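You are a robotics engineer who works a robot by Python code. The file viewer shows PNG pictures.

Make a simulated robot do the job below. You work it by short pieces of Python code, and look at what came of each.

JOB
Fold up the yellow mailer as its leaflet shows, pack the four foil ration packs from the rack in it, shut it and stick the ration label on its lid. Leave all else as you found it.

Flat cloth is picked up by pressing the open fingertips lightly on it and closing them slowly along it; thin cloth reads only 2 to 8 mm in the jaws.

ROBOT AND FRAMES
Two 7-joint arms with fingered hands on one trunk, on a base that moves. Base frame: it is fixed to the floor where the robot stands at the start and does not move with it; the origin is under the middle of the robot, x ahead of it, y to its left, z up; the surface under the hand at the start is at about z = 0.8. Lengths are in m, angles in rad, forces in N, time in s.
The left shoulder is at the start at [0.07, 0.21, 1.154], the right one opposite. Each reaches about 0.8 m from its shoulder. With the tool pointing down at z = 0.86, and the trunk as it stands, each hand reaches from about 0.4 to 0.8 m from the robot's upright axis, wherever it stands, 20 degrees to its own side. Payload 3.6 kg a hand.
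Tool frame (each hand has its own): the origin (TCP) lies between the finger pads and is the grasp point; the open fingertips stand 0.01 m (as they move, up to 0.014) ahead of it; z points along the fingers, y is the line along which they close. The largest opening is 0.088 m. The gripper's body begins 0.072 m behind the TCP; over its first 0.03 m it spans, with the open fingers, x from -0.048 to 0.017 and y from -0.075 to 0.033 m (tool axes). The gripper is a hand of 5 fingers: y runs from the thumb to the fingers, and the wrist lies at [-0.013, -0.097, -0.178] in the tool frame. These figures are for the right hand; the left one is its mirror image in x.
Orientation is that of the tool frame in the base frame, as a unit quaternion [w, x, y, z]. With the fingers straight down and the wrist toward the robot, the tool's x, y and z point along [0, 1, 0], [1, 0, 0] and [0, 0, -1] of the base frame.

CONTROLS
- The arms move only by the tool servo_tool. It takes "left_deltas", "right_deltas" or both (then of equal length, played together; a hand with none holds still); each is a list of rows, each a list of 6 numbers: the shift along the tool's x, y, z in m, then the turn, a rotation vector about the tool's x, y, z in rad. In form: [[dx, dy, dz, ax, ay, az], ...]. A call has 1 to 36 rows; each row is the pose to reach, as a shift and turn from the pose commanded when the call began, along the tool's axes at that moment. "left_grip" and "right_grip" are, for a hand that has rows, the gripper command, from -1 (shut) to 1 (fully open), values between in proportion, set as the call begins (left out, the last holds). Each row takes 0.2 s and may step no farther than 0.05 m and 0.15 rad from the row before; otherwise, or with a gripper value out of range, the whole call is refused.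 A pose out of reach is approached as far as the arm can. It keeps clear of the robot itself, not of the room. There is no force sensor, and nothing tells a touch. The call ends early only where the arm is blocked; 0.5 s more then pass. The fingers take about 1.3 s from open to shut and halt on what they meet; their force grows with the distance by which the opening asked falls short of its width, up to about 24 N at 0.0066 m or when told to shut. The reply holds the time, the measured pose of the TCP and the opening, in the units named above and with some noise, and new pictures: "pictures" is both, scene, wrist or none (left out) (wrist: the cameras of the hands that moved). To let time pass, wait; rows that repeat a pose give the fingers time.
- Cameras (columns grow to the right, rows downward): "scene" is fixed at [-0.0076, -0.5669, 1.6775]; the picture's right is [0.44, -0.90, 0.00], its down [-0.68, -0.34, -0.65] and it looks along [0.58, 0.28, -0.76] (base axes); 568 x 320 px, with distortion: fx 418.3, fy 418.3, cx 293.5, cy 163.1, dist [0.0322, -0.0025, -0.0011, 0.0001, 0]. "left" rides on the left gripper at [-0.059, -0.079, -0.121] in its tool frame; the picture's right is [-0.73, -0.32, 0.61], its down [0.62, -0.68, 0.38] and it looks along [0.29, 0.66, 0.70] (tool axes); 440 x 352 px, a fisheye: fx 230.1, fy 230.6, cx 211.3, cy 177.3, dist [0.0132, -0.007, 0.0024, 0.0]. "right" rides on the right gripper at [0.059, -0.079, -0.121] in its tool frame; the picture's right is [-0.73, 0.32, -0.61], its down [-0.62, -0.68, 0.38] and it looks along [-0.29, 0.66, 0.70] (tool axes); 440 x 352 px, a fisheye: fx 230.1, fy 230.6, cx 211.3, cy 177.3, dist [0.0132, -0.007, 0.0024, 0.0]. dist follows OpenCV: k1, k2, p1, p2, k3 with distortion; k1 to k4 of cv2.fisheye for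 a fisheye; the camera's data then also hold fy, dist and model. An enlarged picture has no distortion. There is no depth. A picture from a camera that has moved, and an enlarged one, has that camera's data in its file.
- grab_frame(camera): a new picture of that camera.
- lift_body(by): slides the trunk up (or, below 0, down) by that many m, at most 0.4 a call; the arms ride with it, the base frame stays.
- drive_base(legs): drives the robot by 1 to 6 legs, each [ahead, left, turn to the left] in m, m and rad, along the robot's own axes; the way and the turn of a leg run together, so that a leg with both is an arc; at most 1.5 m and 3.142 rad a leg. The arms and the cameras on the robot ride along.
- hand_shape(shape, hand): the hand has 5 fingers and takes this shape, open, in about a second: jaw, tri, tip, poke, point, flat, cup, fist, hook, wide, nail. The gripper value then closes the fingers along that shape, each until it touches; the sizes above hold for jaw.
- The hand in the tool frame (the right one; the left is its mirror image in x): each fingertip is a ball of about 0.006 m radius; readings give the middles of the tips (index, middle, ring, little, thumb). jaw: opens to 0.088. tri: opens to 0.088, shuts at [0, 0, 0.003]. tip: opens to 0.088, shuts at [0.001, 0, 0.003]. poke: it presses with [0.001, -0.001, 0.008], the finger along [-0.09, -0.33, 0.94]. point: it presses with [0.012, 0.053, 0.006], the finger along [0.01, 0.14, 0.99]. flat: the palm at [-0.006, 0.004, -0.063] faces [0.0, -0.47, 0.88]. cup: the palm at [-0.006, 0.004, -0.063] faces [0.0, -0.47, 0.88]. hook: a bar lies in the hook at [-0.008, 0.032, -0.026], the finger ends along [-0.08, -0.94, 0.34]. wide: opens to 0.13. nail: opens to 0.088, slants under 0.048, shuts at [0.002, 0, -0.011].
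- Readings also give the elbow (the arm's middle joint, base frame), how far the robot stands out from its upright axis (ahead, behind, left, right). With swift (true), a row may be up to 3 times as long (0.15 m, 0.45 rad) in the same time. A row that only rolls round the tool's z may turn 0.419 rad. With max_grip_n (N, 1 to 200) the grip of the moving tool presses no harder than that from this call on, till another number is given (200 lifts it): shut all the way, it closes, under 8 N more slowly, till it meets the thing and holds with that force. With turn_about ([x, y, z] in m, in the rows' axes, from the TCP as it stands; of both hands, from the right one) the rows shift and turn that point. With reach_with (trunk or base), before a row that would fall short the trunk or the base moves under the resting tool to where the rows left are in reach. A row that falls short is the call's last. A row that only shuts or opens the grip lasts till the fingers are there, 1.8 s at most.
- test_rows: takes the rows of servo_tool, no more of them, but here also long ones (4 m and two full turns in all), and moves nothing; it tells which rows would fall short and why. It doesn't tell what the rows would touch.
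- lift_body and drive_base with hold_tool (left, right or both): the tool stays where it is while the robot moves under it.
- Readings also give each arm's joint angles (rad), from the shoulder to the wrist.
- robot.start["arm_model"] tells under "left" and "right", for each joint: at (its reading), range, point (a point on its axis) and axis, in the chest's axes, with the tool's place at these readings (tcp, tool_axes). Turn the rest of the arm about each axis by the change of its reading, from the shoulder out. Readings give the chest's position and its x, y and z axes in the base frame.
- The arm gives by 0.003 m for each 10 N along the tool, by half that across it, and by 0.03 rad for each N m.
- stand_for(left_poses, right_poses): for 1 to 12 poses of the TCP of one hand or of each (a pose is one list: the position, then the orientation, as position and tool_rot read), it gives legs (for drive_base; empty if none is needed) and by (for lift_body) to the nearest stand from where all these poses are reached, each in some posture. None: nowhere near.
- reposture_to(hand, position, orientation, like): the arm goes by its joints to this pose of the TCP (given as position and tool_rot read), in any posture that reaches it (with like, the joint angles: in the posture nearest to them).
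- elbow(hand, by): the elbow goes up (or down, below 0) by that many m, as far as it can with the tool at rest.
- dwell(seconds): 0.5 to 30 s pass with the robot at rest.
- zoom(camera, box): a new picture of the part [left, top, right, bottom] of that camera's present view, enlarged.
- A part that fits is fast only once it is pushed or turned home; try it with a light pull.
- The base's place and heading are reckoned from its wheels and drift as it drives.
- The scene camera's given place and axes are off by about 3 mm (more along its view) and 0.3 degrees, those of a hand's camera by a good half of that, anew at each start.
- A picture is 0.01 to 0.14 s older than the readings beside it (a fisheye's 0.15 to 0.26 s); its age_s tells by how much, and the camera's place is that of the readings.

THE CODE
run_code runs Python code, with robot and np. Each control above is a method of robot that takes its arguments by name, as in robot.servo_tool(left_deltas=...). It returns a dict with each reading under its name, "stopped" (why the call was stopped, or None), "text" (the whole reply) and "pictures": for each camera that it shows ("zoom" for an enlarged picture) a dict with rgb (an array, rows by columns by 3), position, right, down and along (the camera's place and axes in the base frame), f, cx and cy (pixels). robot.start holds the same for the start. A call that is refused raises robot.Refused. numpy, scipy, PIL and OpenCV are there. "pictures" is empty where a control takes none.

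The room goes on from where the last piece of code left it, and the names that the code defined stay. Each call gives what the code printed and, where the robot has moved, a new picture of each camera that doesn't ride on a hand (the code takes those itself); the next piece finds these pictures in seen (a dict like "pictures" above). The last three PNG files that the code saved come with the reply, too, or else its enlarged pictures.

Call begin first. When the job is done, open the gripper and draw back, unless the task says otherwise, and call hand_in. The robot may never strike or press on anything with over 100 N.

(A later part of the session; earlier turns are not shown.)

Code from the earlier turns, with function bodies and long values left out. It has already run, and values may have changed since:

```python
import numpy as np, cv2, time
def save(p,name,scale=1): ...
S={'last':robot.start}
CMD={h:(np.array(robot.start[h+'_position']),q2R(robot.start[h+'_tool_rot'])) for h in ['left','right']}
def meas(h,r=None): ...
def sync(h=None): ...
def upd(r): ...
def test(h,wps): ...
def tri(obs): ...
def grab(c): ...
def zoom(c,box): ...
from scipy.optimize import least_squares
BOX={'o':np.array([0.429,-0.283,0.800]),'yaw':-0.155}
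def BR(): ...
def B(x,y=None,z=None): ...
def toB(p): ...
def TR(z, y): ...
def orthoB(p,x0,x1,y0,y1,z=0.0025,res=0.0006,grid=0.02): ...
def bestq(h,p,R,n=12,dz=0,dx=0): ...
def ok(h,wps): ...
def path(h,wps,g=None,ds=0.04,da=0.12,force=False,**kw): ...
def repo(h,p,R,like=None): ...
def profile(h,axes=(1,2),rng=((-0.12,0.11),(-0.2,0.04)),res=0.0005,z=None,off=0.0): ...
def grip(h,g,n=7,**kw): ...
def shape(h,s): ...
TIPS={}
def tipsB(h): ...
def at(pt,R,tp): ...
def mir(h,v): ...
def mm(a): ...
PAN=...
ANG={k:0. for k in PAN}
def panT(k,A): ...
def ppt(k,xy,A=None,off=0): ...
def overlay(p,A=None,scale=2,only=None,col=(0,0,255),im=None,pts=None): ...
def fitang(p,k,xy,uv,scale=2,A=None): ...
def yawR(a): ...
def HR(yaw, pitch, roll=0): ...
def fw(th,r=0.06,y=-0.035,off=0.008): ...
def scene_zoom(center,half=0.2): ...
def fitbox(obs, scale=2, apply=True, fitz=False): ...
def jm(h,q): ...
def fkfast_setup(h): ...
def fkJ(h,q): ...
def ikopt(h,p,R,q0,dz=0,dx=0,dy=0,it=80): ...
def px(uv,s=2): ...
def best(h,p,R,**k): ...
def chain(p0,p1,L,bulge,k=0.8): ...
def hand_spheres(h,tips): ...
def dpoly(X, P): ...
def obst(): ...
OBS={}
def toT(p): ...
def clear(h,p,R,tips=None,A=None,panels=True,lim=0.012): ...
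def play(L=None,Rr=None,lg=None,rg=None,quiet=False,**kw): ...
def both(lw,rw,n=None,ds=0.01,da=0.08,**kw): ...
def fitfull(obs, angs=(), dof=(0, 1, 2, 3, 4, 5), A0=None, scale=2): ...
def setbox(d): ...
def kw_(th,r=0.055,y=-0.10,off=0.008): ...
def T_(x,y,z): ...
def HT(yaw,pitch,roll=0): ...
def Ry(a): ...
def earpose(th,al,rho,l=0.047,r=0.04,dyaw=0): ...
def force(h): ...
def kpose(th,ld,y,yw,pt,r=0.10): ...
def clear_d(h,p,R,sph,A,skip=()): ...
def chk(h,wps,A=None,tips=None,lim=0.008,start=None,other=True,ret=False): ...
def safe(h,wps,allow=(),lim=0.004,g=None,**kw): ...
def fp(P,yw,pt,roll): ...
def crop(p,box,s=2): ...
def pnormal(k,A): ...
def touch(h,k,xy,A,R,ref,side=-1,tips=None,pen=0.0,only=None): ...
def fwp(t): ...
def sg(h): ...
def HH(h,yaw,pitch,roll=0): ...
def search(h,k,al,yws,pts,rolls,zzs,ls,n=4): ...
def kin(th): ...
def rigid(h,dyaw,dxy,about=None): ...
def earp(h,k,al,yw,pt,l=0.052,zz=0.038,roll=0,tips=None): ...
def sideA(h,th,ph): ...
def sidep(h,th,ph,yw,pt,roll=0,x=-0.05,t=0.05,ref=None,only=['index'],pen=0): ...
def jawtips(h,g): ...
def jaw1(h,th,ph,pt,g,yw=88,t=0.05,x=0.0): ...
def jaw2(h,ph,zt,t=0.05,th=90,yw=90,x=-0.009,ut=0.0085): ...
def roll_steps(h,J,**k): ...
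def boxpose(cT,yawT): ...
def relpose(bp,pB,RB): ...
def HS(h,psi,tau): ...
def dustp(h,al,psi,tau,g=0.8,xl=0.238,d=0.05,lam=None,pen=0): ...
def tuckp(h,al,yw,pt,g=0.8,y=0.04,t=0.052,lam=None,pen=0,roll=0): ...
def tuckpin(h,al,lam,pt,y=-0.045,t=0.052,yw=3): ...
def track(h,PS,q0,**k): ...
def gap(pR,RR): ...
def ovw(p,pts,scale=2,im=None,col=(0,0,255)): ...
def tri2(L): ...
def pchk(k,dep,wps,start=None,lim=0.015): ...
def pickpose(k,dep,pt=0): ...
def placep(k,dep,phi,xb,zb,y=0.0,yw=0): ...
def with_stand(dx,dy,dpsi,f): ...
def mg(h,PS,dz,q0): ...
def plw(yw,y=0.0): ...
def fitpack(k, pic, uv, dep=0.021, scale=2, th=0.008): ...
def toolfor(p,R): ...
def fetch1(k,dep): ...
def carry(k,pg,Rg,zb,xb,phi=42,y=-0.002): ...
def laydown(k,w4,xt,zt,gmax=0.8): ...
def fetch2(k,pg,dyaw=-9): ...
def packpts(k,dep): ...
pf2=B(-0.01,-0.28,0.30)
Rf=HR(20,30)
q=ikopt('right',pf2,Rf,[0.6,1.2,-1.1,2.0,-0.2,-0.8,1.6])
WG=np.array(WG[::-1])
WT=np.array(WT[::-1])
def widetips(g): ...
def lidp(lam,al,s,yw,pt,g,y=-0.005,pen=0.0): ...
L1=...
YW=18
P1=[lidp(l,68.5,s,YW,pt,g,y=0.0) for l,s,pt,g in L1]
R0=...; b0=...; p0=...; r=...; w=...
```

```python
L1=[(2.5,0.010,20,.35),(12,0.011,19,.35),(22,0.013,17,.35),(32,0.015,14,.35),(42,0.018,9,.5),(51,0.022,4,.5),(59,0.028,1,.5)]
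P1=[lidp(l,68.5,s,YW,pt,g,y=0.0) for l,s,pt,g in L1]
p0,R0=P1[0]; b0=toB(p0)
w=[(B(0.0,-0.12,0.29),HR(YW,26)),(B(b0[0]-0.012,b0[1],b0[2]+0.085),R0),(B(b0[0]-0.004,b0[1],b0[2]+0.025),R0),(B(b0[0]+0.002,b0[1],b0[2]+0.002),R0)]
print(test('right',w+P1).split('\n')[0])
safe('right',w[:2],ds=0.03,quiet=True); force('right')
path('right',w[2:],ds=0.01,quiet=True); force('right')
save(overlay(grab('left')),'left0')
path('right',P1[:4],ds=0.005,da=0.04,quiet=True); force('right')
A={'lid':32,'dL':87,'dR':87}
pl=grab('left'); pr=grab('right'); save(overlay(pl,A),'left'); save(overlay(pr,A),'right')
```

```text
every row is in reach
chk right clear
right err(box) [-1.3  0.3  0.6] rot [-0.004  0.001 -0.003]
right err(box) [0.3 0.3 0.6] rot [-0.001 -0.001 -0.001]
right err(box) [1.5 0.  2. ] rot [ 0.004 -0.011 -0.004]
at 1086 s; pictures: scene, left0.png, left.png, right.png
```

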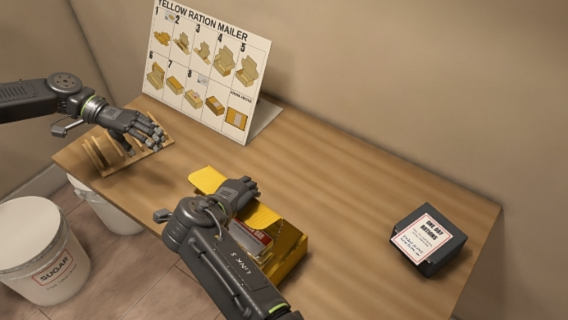

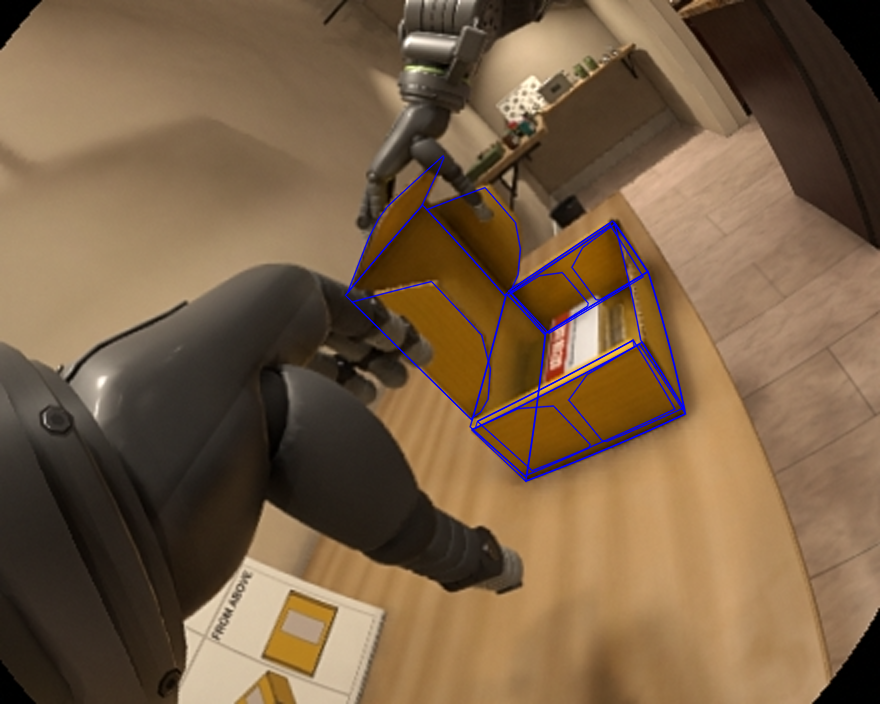

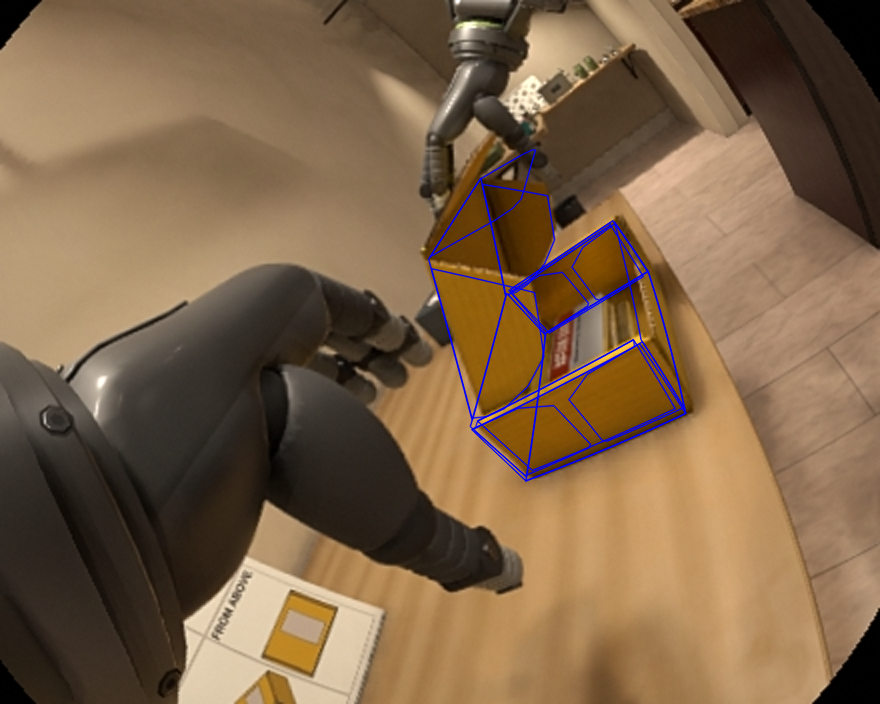

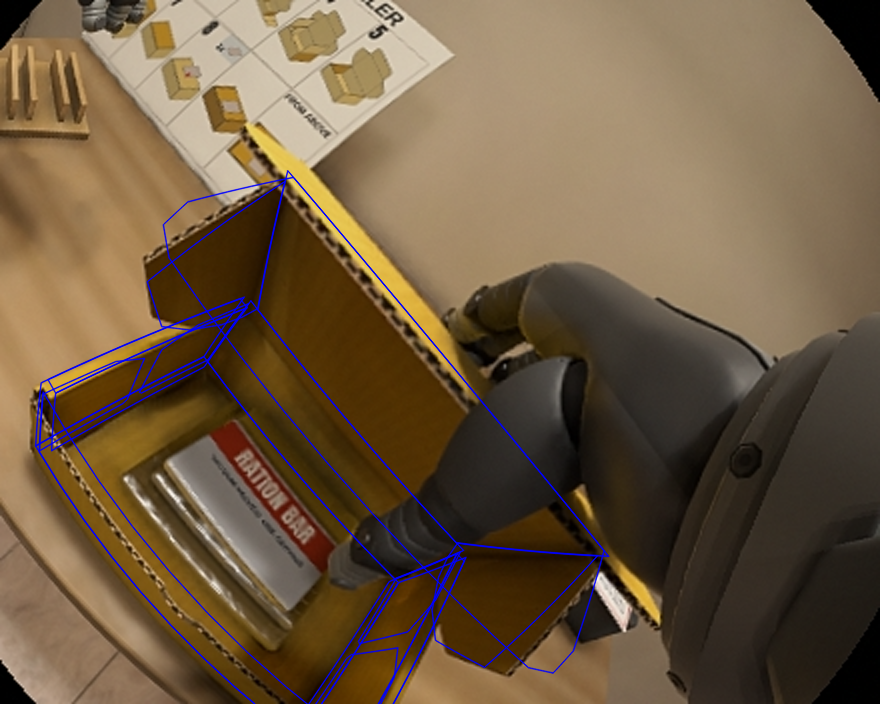

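```python
save(zoom('left',[190,20,310,140]),'z1',2)
save(zoom('left',[205,115,295,225]),'z2',2)
save(zoom('right',[170,240,290,350]),'z3',2)
```

```text
at 1086 s; pictures: z1.png, z2.png, z3.png
```

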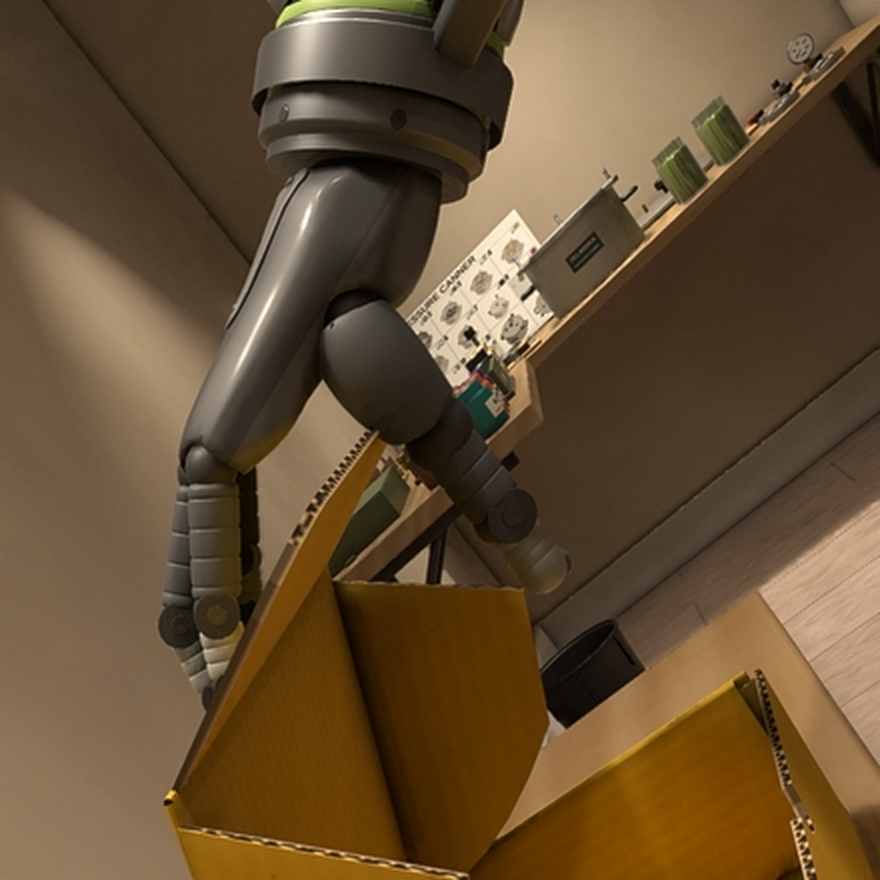

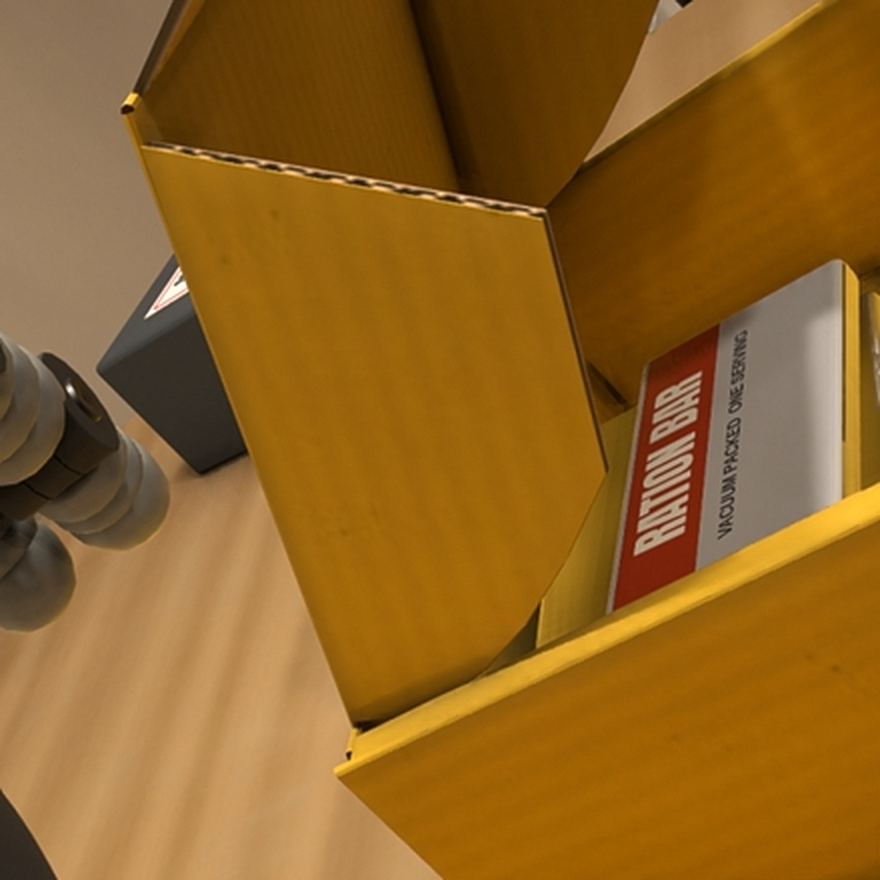

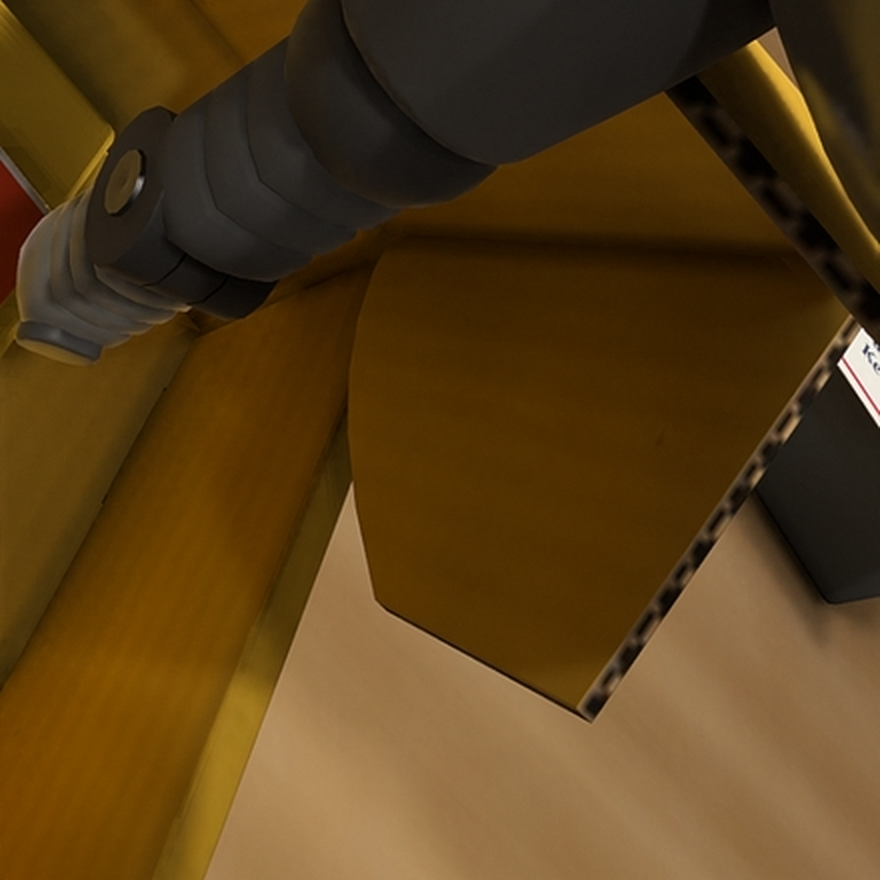

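```python
obs=[(pl,'base',(-75,116.5),(691,410)),(pl,'base',(75,116.5),(531,477)),(pl,'lid',(293,104),(424,251)),(pr,'lid',(293,104),(281,181)),(pr,'tuck',(361,84),(247,127)),(pr,'dL',(263,170),(146,259)),(pr,'dR',(263,-170),(509,673)),(pr,'F',(-148,112),(38,393)),(pl,'F',(-148,-112),(617,219))]
d,a=fitfull(obs,angs=('lid','tuck'),dof=(0,1,5),A0={'lid':32,'tuck':40,'dL':86,'dR':86})
p,R=lidp(a['lid']+1,60,0.015,YW,10,0.8,y=0.0); print(toB(p),toB(CMD['right'][0]),tipsB('right')[1],toB(p+R@widetips(0.8)[1]))
```

```text
mm [-7.1  0.3  0. ] deg [ 0.   0.  -0.1] {'lid': 28.6, 'tuck': 37.7} res [  2.  -1.   0.   0.   1.   4.  10. -18.   4.   5.  -0.  12. -16.  -3.  -6.   3.   2.  -1.]
[-0.0336 -0.0104  0.1787] [-0.0269 -0.0064  0.1837] [ 0.0181 -0.0018  0.1938] [ 0.028  -0.      0.1956]
at 1086 s; pictures: none, as the robot has not moved
```

```python
setbox([-6,0.3,0,0,0,0]); ANG.update({'lid':29,'dL':87,'dR':87})
ft=toB(CMD['right'][0]+CMD['right'][1]@widetips(0.35)[1]); print(ft)
for g,pt in [(0.55,13),(0.8,11)]:
    R=HR(YW,pt); path('right',[(at(ft,R,widetips(g)[1]),R)]*2,g=g,ds=0.004,quiet=True); print(tipsB('right')[[0,1,4]].ravel()); force('right')
upd(robot.dwell(seconds=0.5))
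A={'lid':29,'tuck':55}
pl=grab('left'); pr=grab('right'); save(overlay(pl,A),'left'); save(overlay(pr,A),'right'); save(zoom('left',[190,20,310,140]),'z1',2)
```

```text
[ 0.0282 -0.0003  0.1929]
[ 0.0286  0.0133  0.195   0.0317 -0.0011  0.1937 -0.0781 -0.0245  0.1698]
right err(box) [ 1.6 -0.2 -0.3] rot [ 0.002  0.    -0.007]
[ 0.0251  0.0158  0.1961  0.0295 -0.0004  0.1955 -0.0939 -0.0309  0.1715]
right err(box) [0.7 0.7 1.9] rot [0.001 0.001 0.001]
at 1089 s; pictures: scene, left.png, right.png, z1.png
```

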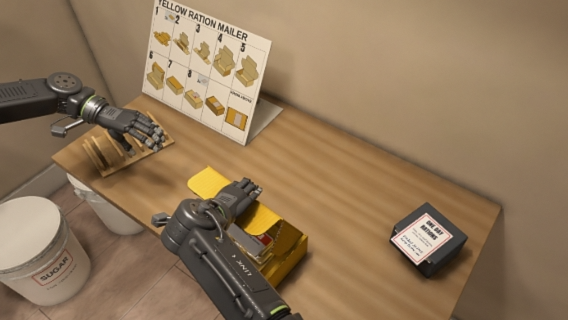

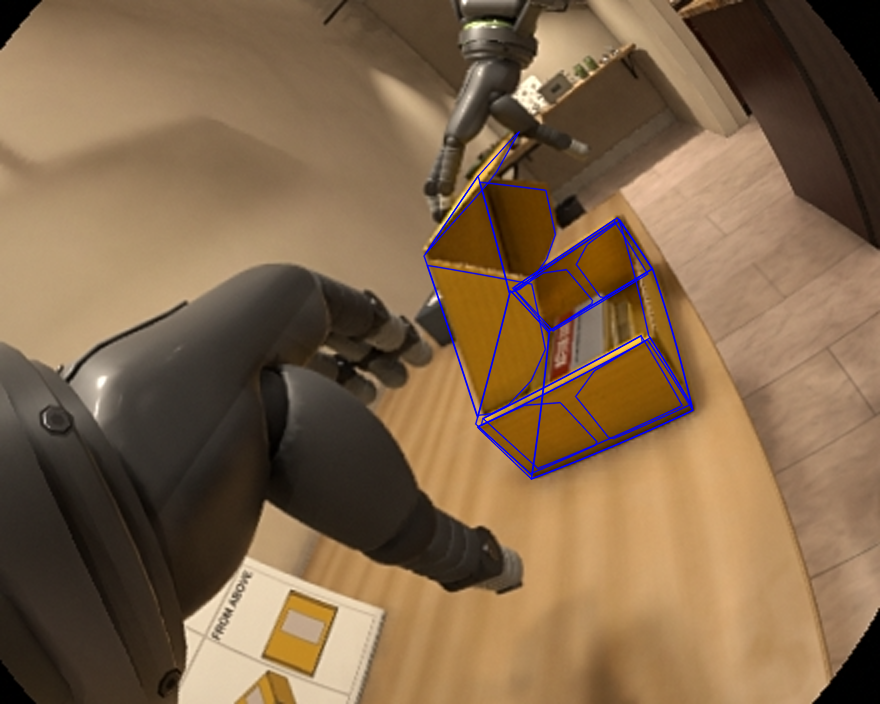

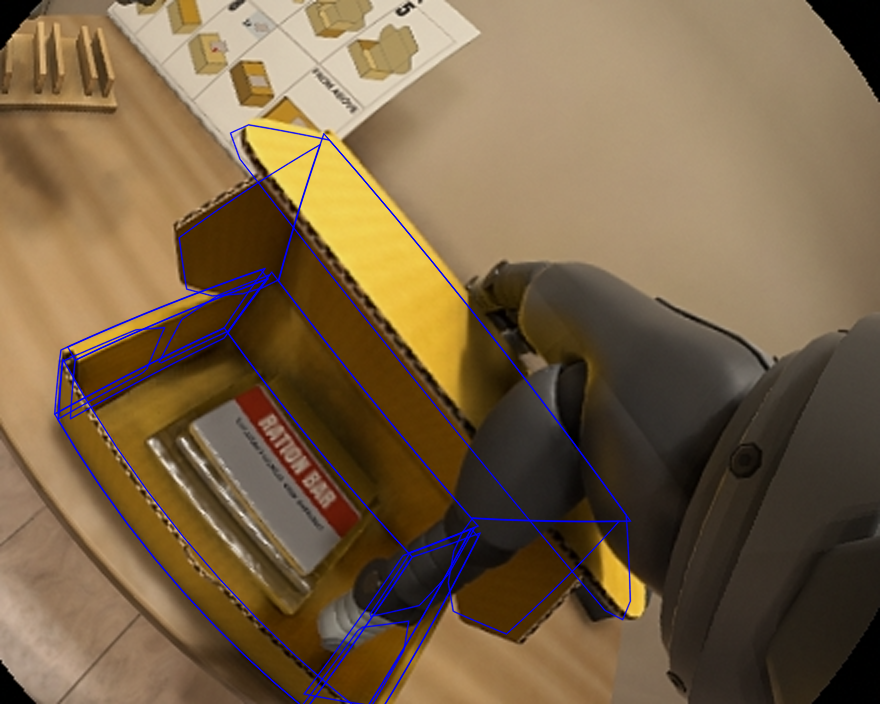

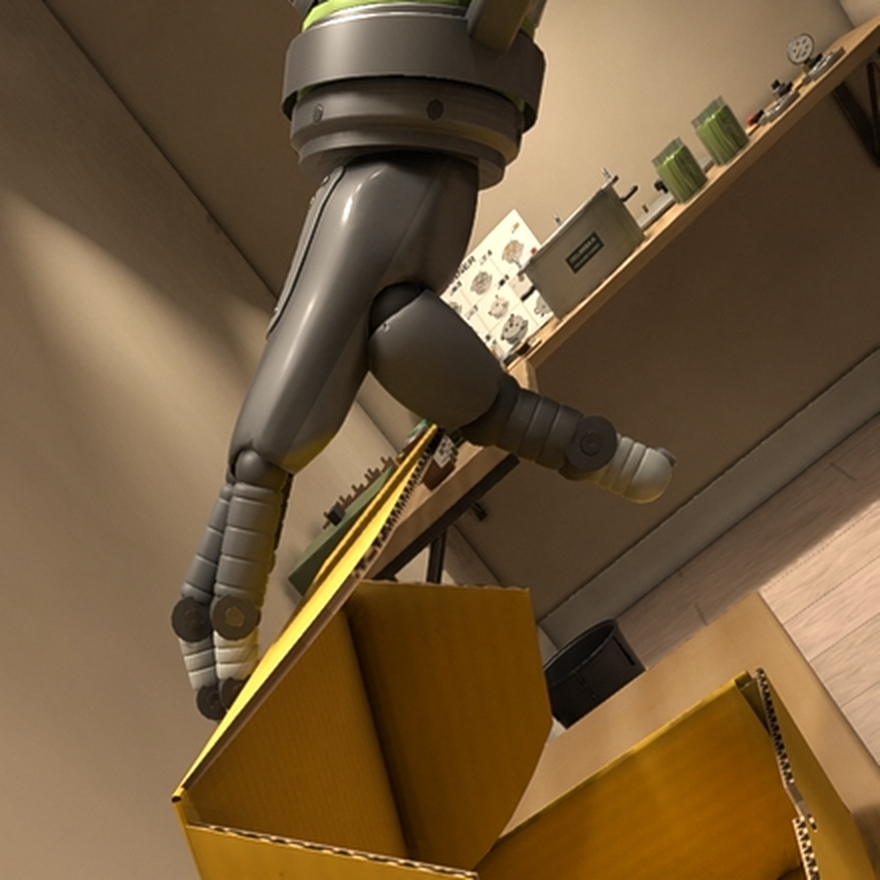

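```python
ANG['tuck']=52
L1=[(36,0.016,9),(44,0.019,6),(52,0.023,3),(59,0.028,0)]
P1=[lidp(l,52,s,YW,pt,0.8,y=0.0) for l,s,pt in L1]
for (l,s,pt),(p,R) in zip(L1,P1):
    tp=widetips(0.8); print(l,toB(p).round(3),toB(p+R@tp[1]).round(3),toB(p+R@tp[4]).round(3),clear('right',p,R,tips=tp,A={'lid':l},lim=0.02))
print(toB(CMD['right'][0]))
path('right',P1,ds=0.005,da=0.04,quiet=True); force('right'); print(S['last']['right_joint angles'])
A={'lid':59,'tuck':52}
pl=grab('left'); pr=grab('right'); save(overlay(pl,A),'left'); save(overlay(pr,A),'right'); save(zoom('left',[220,40,350,170]),'z1',2)
```

```text
36 [-0.047 -0.011  0.172] [0.015 0.    0.188] [-0.108 -0.031  0.17 ] lid:index0 tuck:index4
44 [-0.061 -0.011  0.163] [0.002 0.    0.176] [-0.122 -0.031  0.165] lid:index0 tuck:index7
52 [-0.072 -0.011  0.152] [-0.009 -0.     0.161] [-0.133 -0.031  0.157] lid:index0 tuck:index10
59 [-0.078 -0.011  0.141] [-0.015 -0.     0.147] [-0.139 -0.031  0.149] lid:index0 tuck:index15
[-0.0331 -0.0106  0.175 ]
right err(box) [-1.2 -0.6  1.1] rot [ 0.001 -0.003 -0.003]
[0.641, 0.621, -1.276, 1.99, 0.187, -1.318, 1.197]
at 1093 s; pictures: scene, left.png, right.png, z1.png
```

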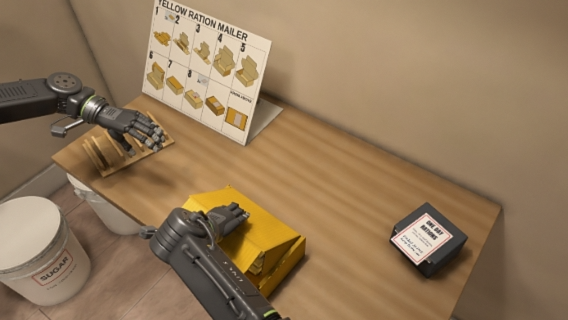

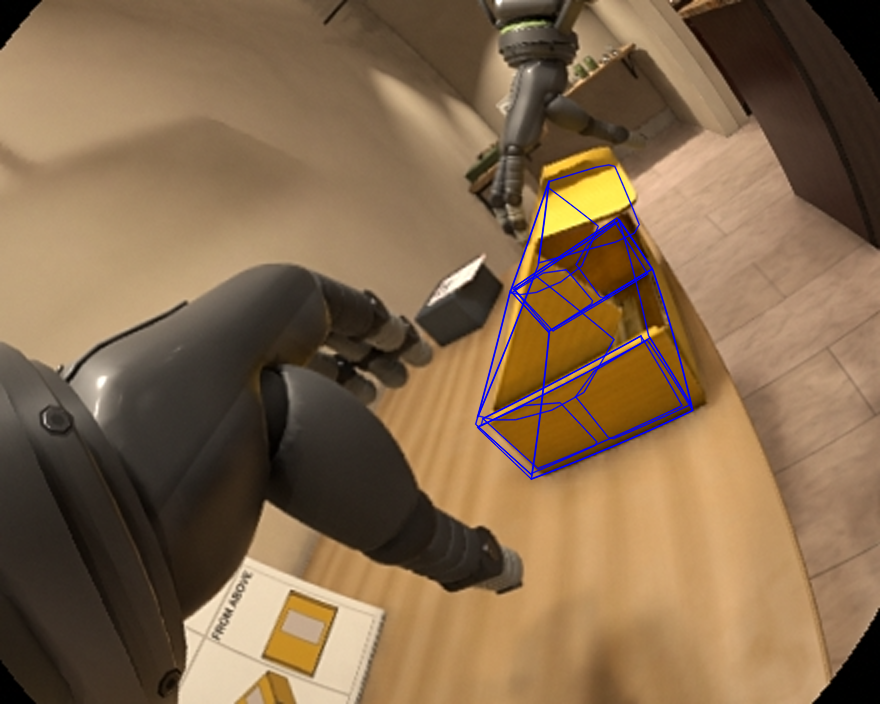

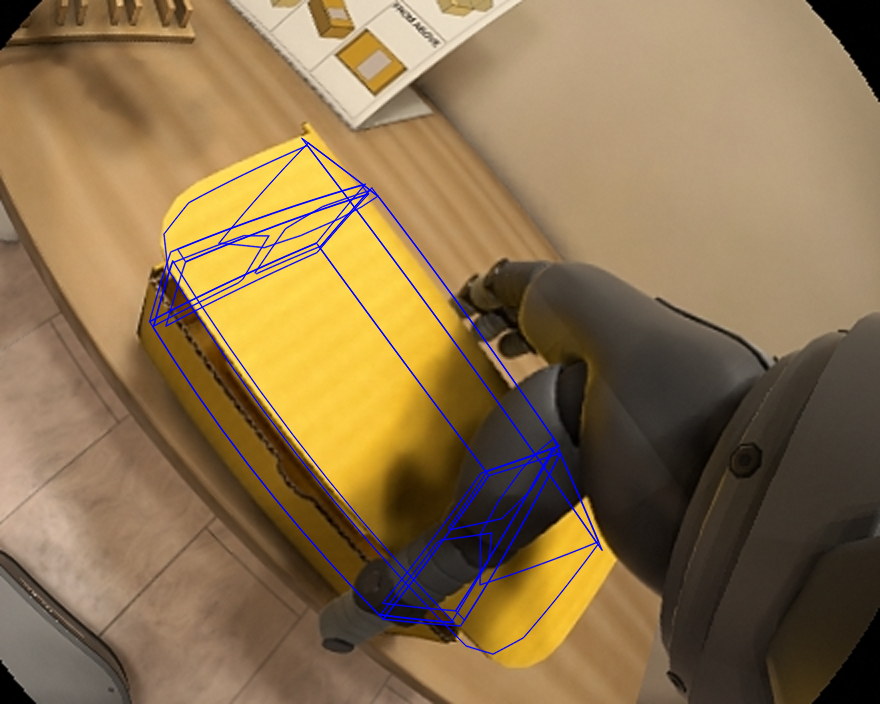

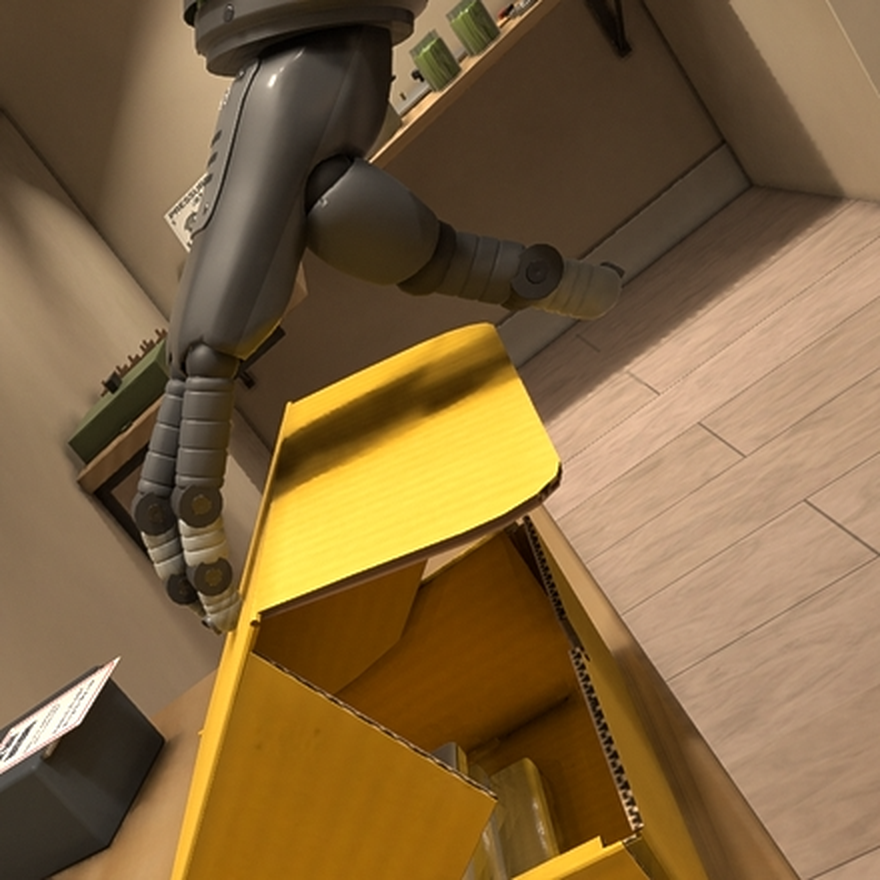

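```python
obs=[(pl,'base',(-75,116.5),(706,402)),(pl,'base',(75,116.5),(547,472)),(pr,'lid',(293,104),(306,125)),(pl,'lid',(293,104),(537,245)),(pl,'lid',(293,-104),(543,167)),(pr,'F',(-148,112),(153,271)),(pl,'F',(-148,112),(666,326)),(pr,'base',(-75,116.5),(139,337)),(pl,'tuck',(360,88),(637,202)),(pl,'tuck',(360,-88),(609,147)),(pr,'F',(-148,-112),(452,641))]
d,a=fitfull(obs,angs=('lid','tuck'),dof=(0,1,5),A0={'lid':52,'tuck':52})
setbox(d); ANG.update({'lid':a['lid'],'tuck':a['tuck'],'dL':88,'dR':88})
print(toT(BOX['o']),tipsB('right'),clear('right',*meas('right')))
save(overlay(pl),'left'); save(overlay(pr),'right')
```

```text
mm [-12.1  -2.3   0. ] deg [0.  0.  0.6] {'lid': 53.8, 'tuck': 52.7} res [ 1. -4. -4. -0. -1.  2. -1.  2.  3.  3.  1.  4. -3. -2. -5. -3. -5.  1. -3.  3. -5. -1.]
[-0.0584  0.0264  0.    ] [[-0.0075  0.0152  0.1484]
 [-0.0017  0.002   0.1478]
 [ 0.0017 -0.0107  0.151 ]
 [ 0.0006 -0.0261  0.1684]
 [-0.1291 -0.0284  0.1488]] lid:index-3
at 1093 s; pictures: left.png, right.png
```

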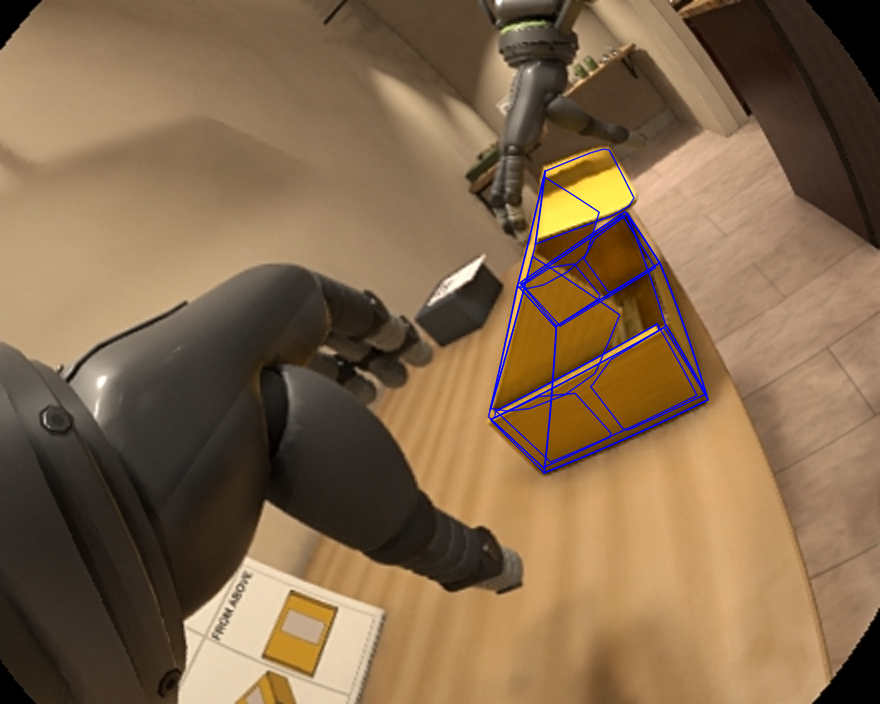

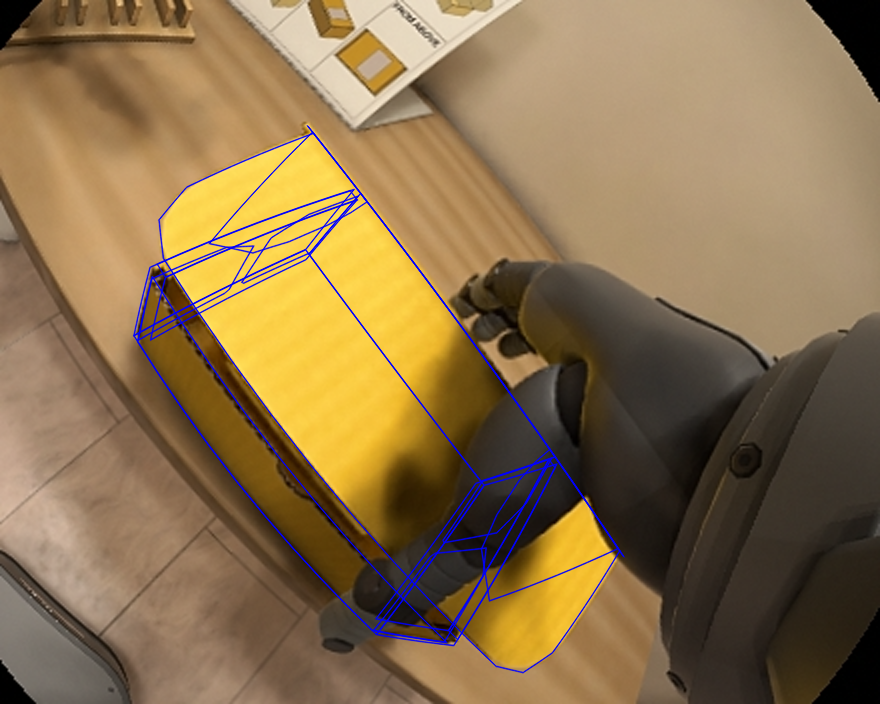

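```python
def corner(lam,al,yw,s=0.032,t=0.044,y=0.012,off=0.0075):
    A={**ANG,'lid':lam,'tuck':al}
    f=ppt('lid',[0.293-s,y],A,-off); tb=ppt('tuck',[0.293+t,y],A,-off)
    v=f-tb; best_=None
    def res(x):
        tp=widetips(x[0]); d=BR().T@HR(yw,x[1])@(tp[0]-tp[4]); return [d[0]-v[0],d[2]-v[2]]
    x=least_squares(res,[0.0,10],x_scale=[0.1,5]).x; R=HR(yw,x[1])
    return at(f,R,widetips(x[0])[0]),R,float(x[0]),float(x[1])
CS=[(60,53,15),(60,66,13),(60,79,10),(60,92,7),(60,106,5),(64,106,5),(68,105,5),(72,102,5)]
PC=[corner(*c) for c in CS]
for c,(p,R,g,pt) in zip(CS,PC):
    A={**ANG,'lid':c[0],'tuck':c[1]}
    print(c,toB(p).round(3),round(g,2),round(pt,1),'tip',ppt('tuck',[0.362,0],A).round(4),clear('right',p,R,tips=widetips(g),A=A,lim=0.012),round(float(best('right',p,R)[2]),2))
print(test('right',[q[:2] for q in PC]).split('\n')[0]); print(ppt('F',[-0.148,0],ANG))
```

```text
(60, 53, 15) [-0.05  -0.003  0.145] 0.03 -0.1 tip [-0.109   0.      0.1275] lid:index0 tuck:thumb0 0.22
(60, 66, 13) [-0.049 -0.001  0.14 ] -0.03 7.4 tip [-0.1017  0.      0.1137] lid:index0 tuck:thumb-1 0.12
(60, 79, 10) [-0.047  0.001  0.136] -0.1 14.9 tip [-0.0916  0.      0.1018] lid:index0 tuck:thumb-1 0.18
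(60, 92, 7) [-0.043  0.003  0.132] -0.18 22.8 tip [-0.079   0.      0.0925] lid:index0 tuck:thumb0 0.26
(60, 106, 5) [-0.039  0.005  0.129] -0.28 31.5 tip [-0.0636  0.      0.0859] lid:index0 tuck:thumb-1 0.32
(64, 106, 5) [-0.043  0.005  0.121] -0.28 35.4 tip [-0.0639  0.      0.0761] lid:index0 tuck:thumb0 0.35
(68, 105, 5) [-0.046  0.005  0.112] -0.27 38.8 tip [-0.0648  0.      0.0664] F:thumb11 lid:index0 tuck:thumb0 0.36
(72, 102, 5) [-0.049  0.005  0.104] -0.25 40.9 tip [-0.0673  0.      0.0569] F:thumb1 lid:index0 tuck:thumb0 0.37
every row is in reach
[-0.0763  0.      0.075 ]
at 1093 s; pictures: scene
```

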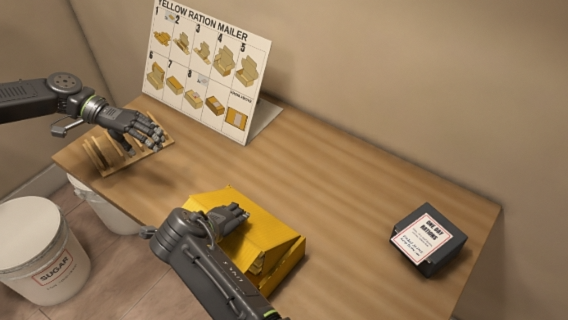

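```python
f0=toB(CMD['right'][0]+CMD['right'][1]@widetips(0.8)[0]); f1=toB(PC[0][0]+PC[0][1]@widetips(PC[0][2])[0]); print(f0,f1)
for g,u,yw in [(0.8,0.6,18),(0.55,1,17),(0.3,1,16),(0.12,1,15)]:
    R=HR(yw,0); ft=f0+(f1-f0)*u
    path('right',[(at(ft,R,widetips(g)[0]),R)]*2,g=g,ds=0.005,quiet=True,max_grip_n=20); print(g,tipsB('right')[[0,4]].ravel())
force('right')
A={'lid':60,'tuck':53}
pl=grab('left'); pr=grab('right'); save(overlay(pl,A),'left'); save(overlay(pr,A),'right'); save(zoom('left',[240,50,360,180]),'z1',2)
```

```text
[-0.0071  0.016   0.1476] [-0.0134  0.012   0.1417]
0.8 [-0.0084  0.0151  0.145  -0.1299 -0.0308  0.1447]
0.55 [-0.0072  0.0133  0.1467 -0.1167 -0.0247  0.1424]
0.3 [-0.0058  0.0124  0.1448 -0.1072 -0.0219  0.143 ]
0.12 [-0.0022  0.0157  0.1453 -0.0992 -0.015   0.144 ]
right err(box) [ 0.5  1.2 -0.1] rot [-0.002 -0.003 -0.002]
at 1098 s; pictures: scene, left.png, right.png, z1.png
```

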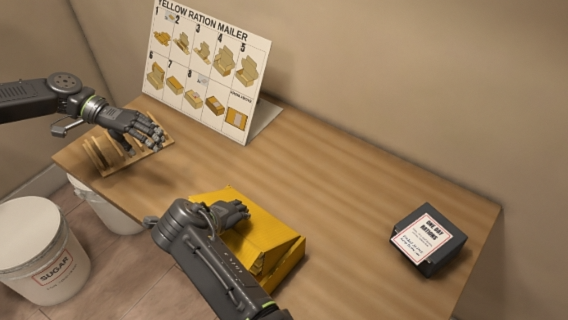

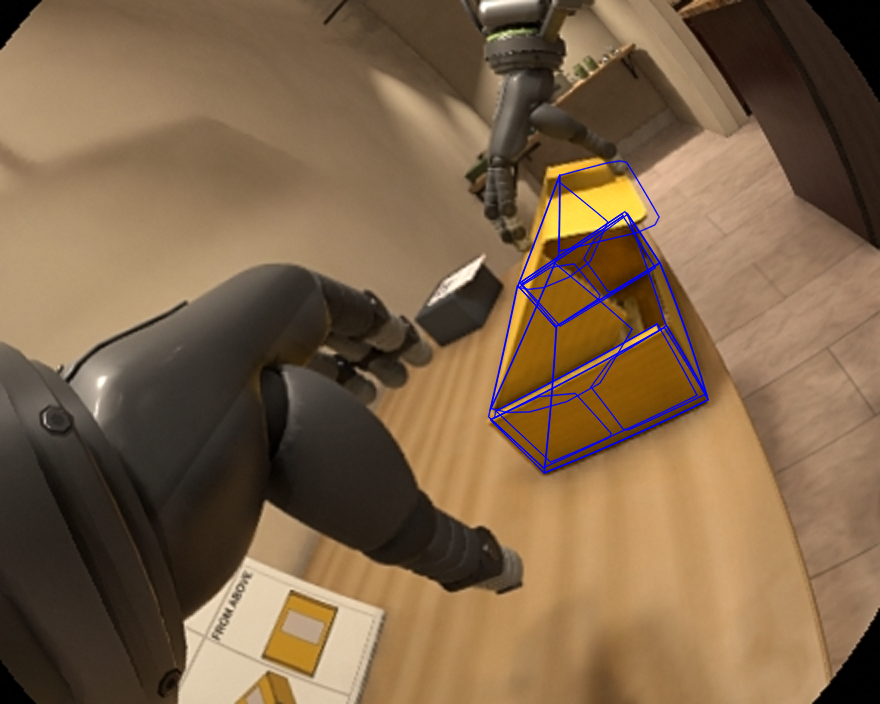

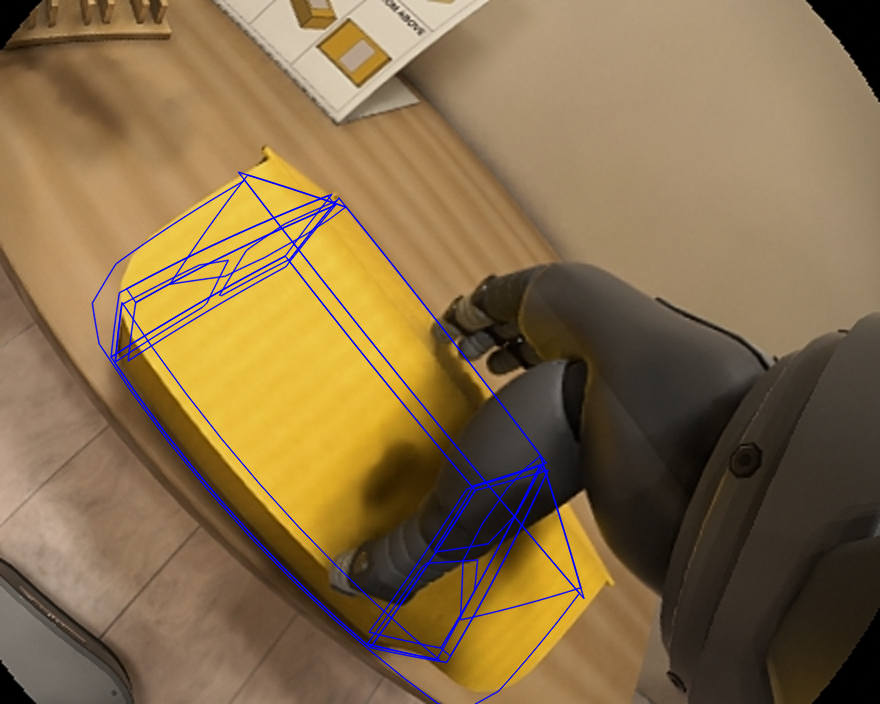

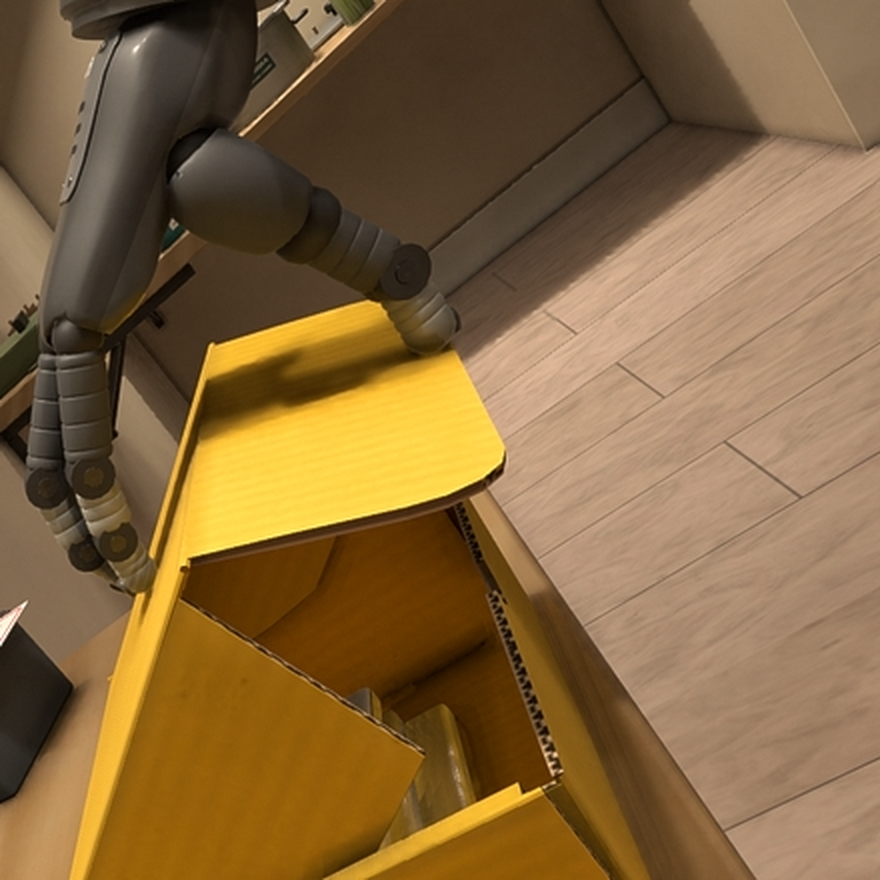

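```python
for i in range(2):
    upd(robot.dwell(seconds=0.6)); print(S['last']['right_opening'],tipsB('right')[[0,1,4]].ravel(),S['last']['right_fingertips'][0],S['last']['right_fingertips'][4]); force('right')
print(widetips(0.12)[[0,4]])
pl=grab('left'); pr=grab('right'); save(overlay(pl),'left'); save(zoom('left',[240,50,360,180]),'z1',2)
```

```text
0.0953 [-0.0037  0.016   0.1444  0.0013  0.0025  0.1432 -0.0973 -0.0149  0.1437] [0.0054, 0.0518, 0.0004] [-0.0004, -0.0466, 0.0009]
right err(box) [0.6 1.4 0.2] rot [-0.002 -0.003 -0.002]
0.0838 [-0.0046  0.0154  0.1436  0.0014  0.0026  0.143  -0.0967 -0.0141  0.1432] [0.005, 0.0506, 0.001] [0.0002, -0.0459, 0.0012]
right err(box) [ 0.7  1.4 -0. ] rot [-0.002 -0.003 -0.002]
[[ 0.0051  0.0423  0.0028]
 [-0.0004 -0.0427  0.0016]]
at 1099 s; pictures: scene, left.png, z1.png
```

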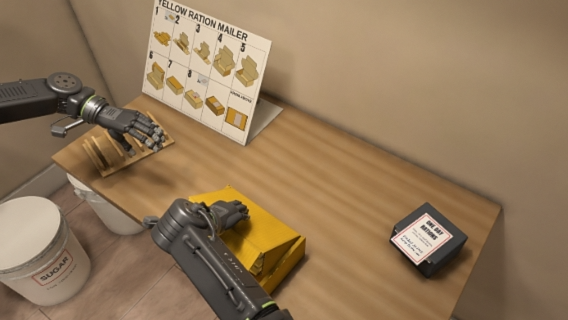

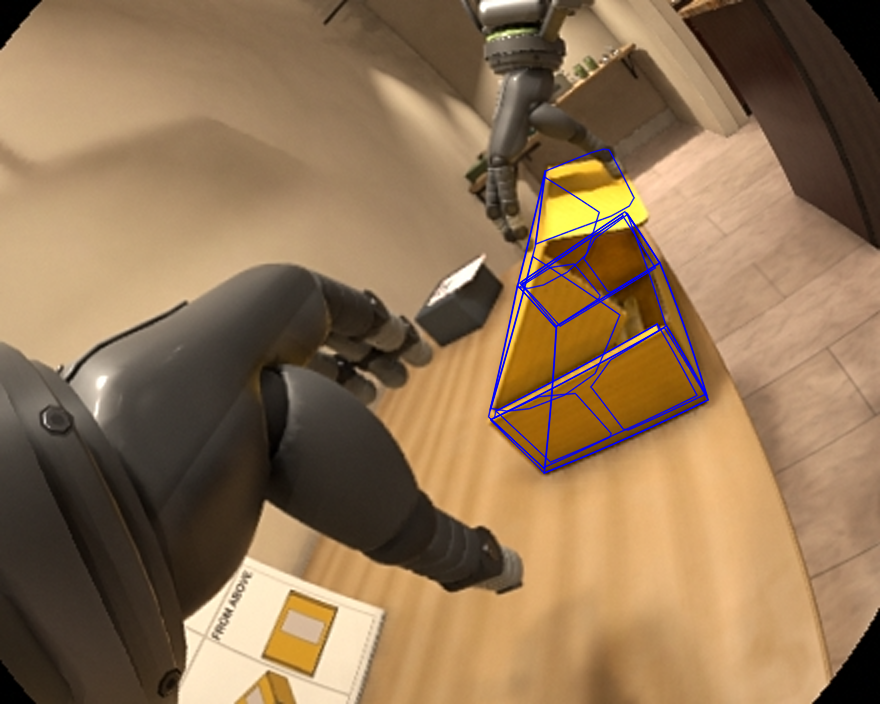

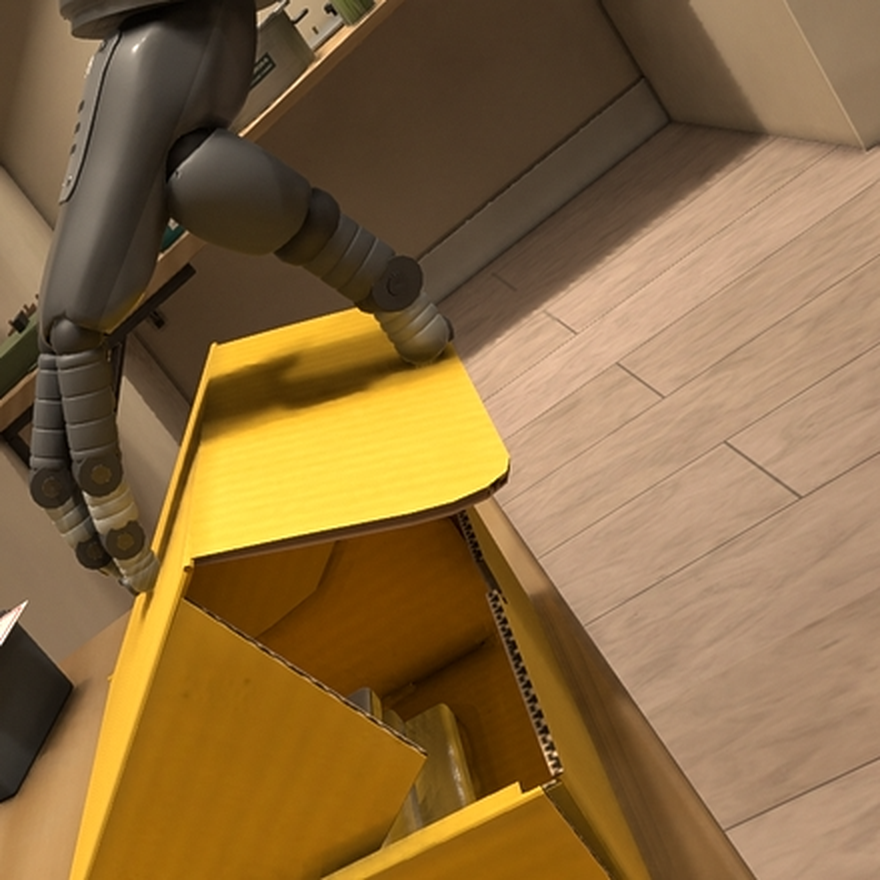

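```python
obs=[(pl,'base',(-75,116.5),(706,402)),(pl,'base',(75,116.5),(547,472)),(pl,'lid',(293,104),(543,245)),(pl,'lid',(293,-104),(548,168)),(pl,'F',(-148,112),(666,326)),(pl,'tuck',(360,88),(649,217))]
d,a=fitfull(obs,angs=('lid','tuck'),dof=(),A0={'lid':55,'tuck':63}); ANG.update({'lid':a['lid'],'tuck':a['tuck']})
r=S['last']; print(toB(r['chest position']),np.degrees(np.arctan2(r['chest axes'][0][1],r['chest axes'][0][0])-BOX['yaw']))
print(TIPS.keys())
tj=jawtips('left',-1)
for yw,pt,rl in [(90,10,0),(80,10,0),(80,10,-15),(80,10,15),(70,20,0),(70,10,15),(70,10,-15)]:
    R=HH('left',yw,pt,rl); p=B(0.096,0.005,0.05)
    b=best('left',p,R); print(yw,pt,rl,'wrist',toB(p+R@np.array([0.013,-0.097,-0.178])).round(3),round(b[1],3),round(b[2],2),clear('left',p,R,tips=tj,lim=0.02))
```

```text
mm [0. 0. 0.] deg [0. 0. 0.] {'lid': 55.9, 'tuck': 58.3} res [ 1. -3. -4. -0.  1.  4.  3.  3. -3. -2. -5.  1.]
[-0.5153 -0.0164  0.5431] 10.220947379990752
dict_keys([('jaw', 1), ('poke', 1), ('point', 1), ('flat', 1), ('nail', 1), ('hook', 1), ('nail', 0.0), ('nail', -0.4), ('nail', -1), ('jaw', -0.3), ('jaw', -1), ('tip', -1)])
90 10 0 wrist [0.109 0.131 0.208] 0.211 0.07 K:index4 lid:index4
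80 10 0 wrist [0.087 0.132 0.208] 0.177 0.03 K:thumb1 lid:thumb1 dL:cam15
80 10 -15 wrist [0.041 0.123 0.206] 0.255 0.0 K:thumb-6 lid:cam-18 tuck:cam11 dL:cam-7
80 10 15 wrist [0.132 0.138 0.199] 0.223 0.07 K:index7 lid:thumb9
70 20 0 wrist [0.056 0.152 0.184] 0.135 0.07 K:thumb-8 lid:cam-15 tuck:cam19 dL:cam-15
70 10 15 wrist [0.108 0.142 0.199] 0.172 0.13 K:thumb4 lid:thumb4
70 10 -15 wrist [0.021 0.112 0.206] 0.104 0.23 K:thumb-8 lid:cam-10 tuck:cam2 dL:cam14
at 1099 s; pictures: none, as the robot has not moved
```

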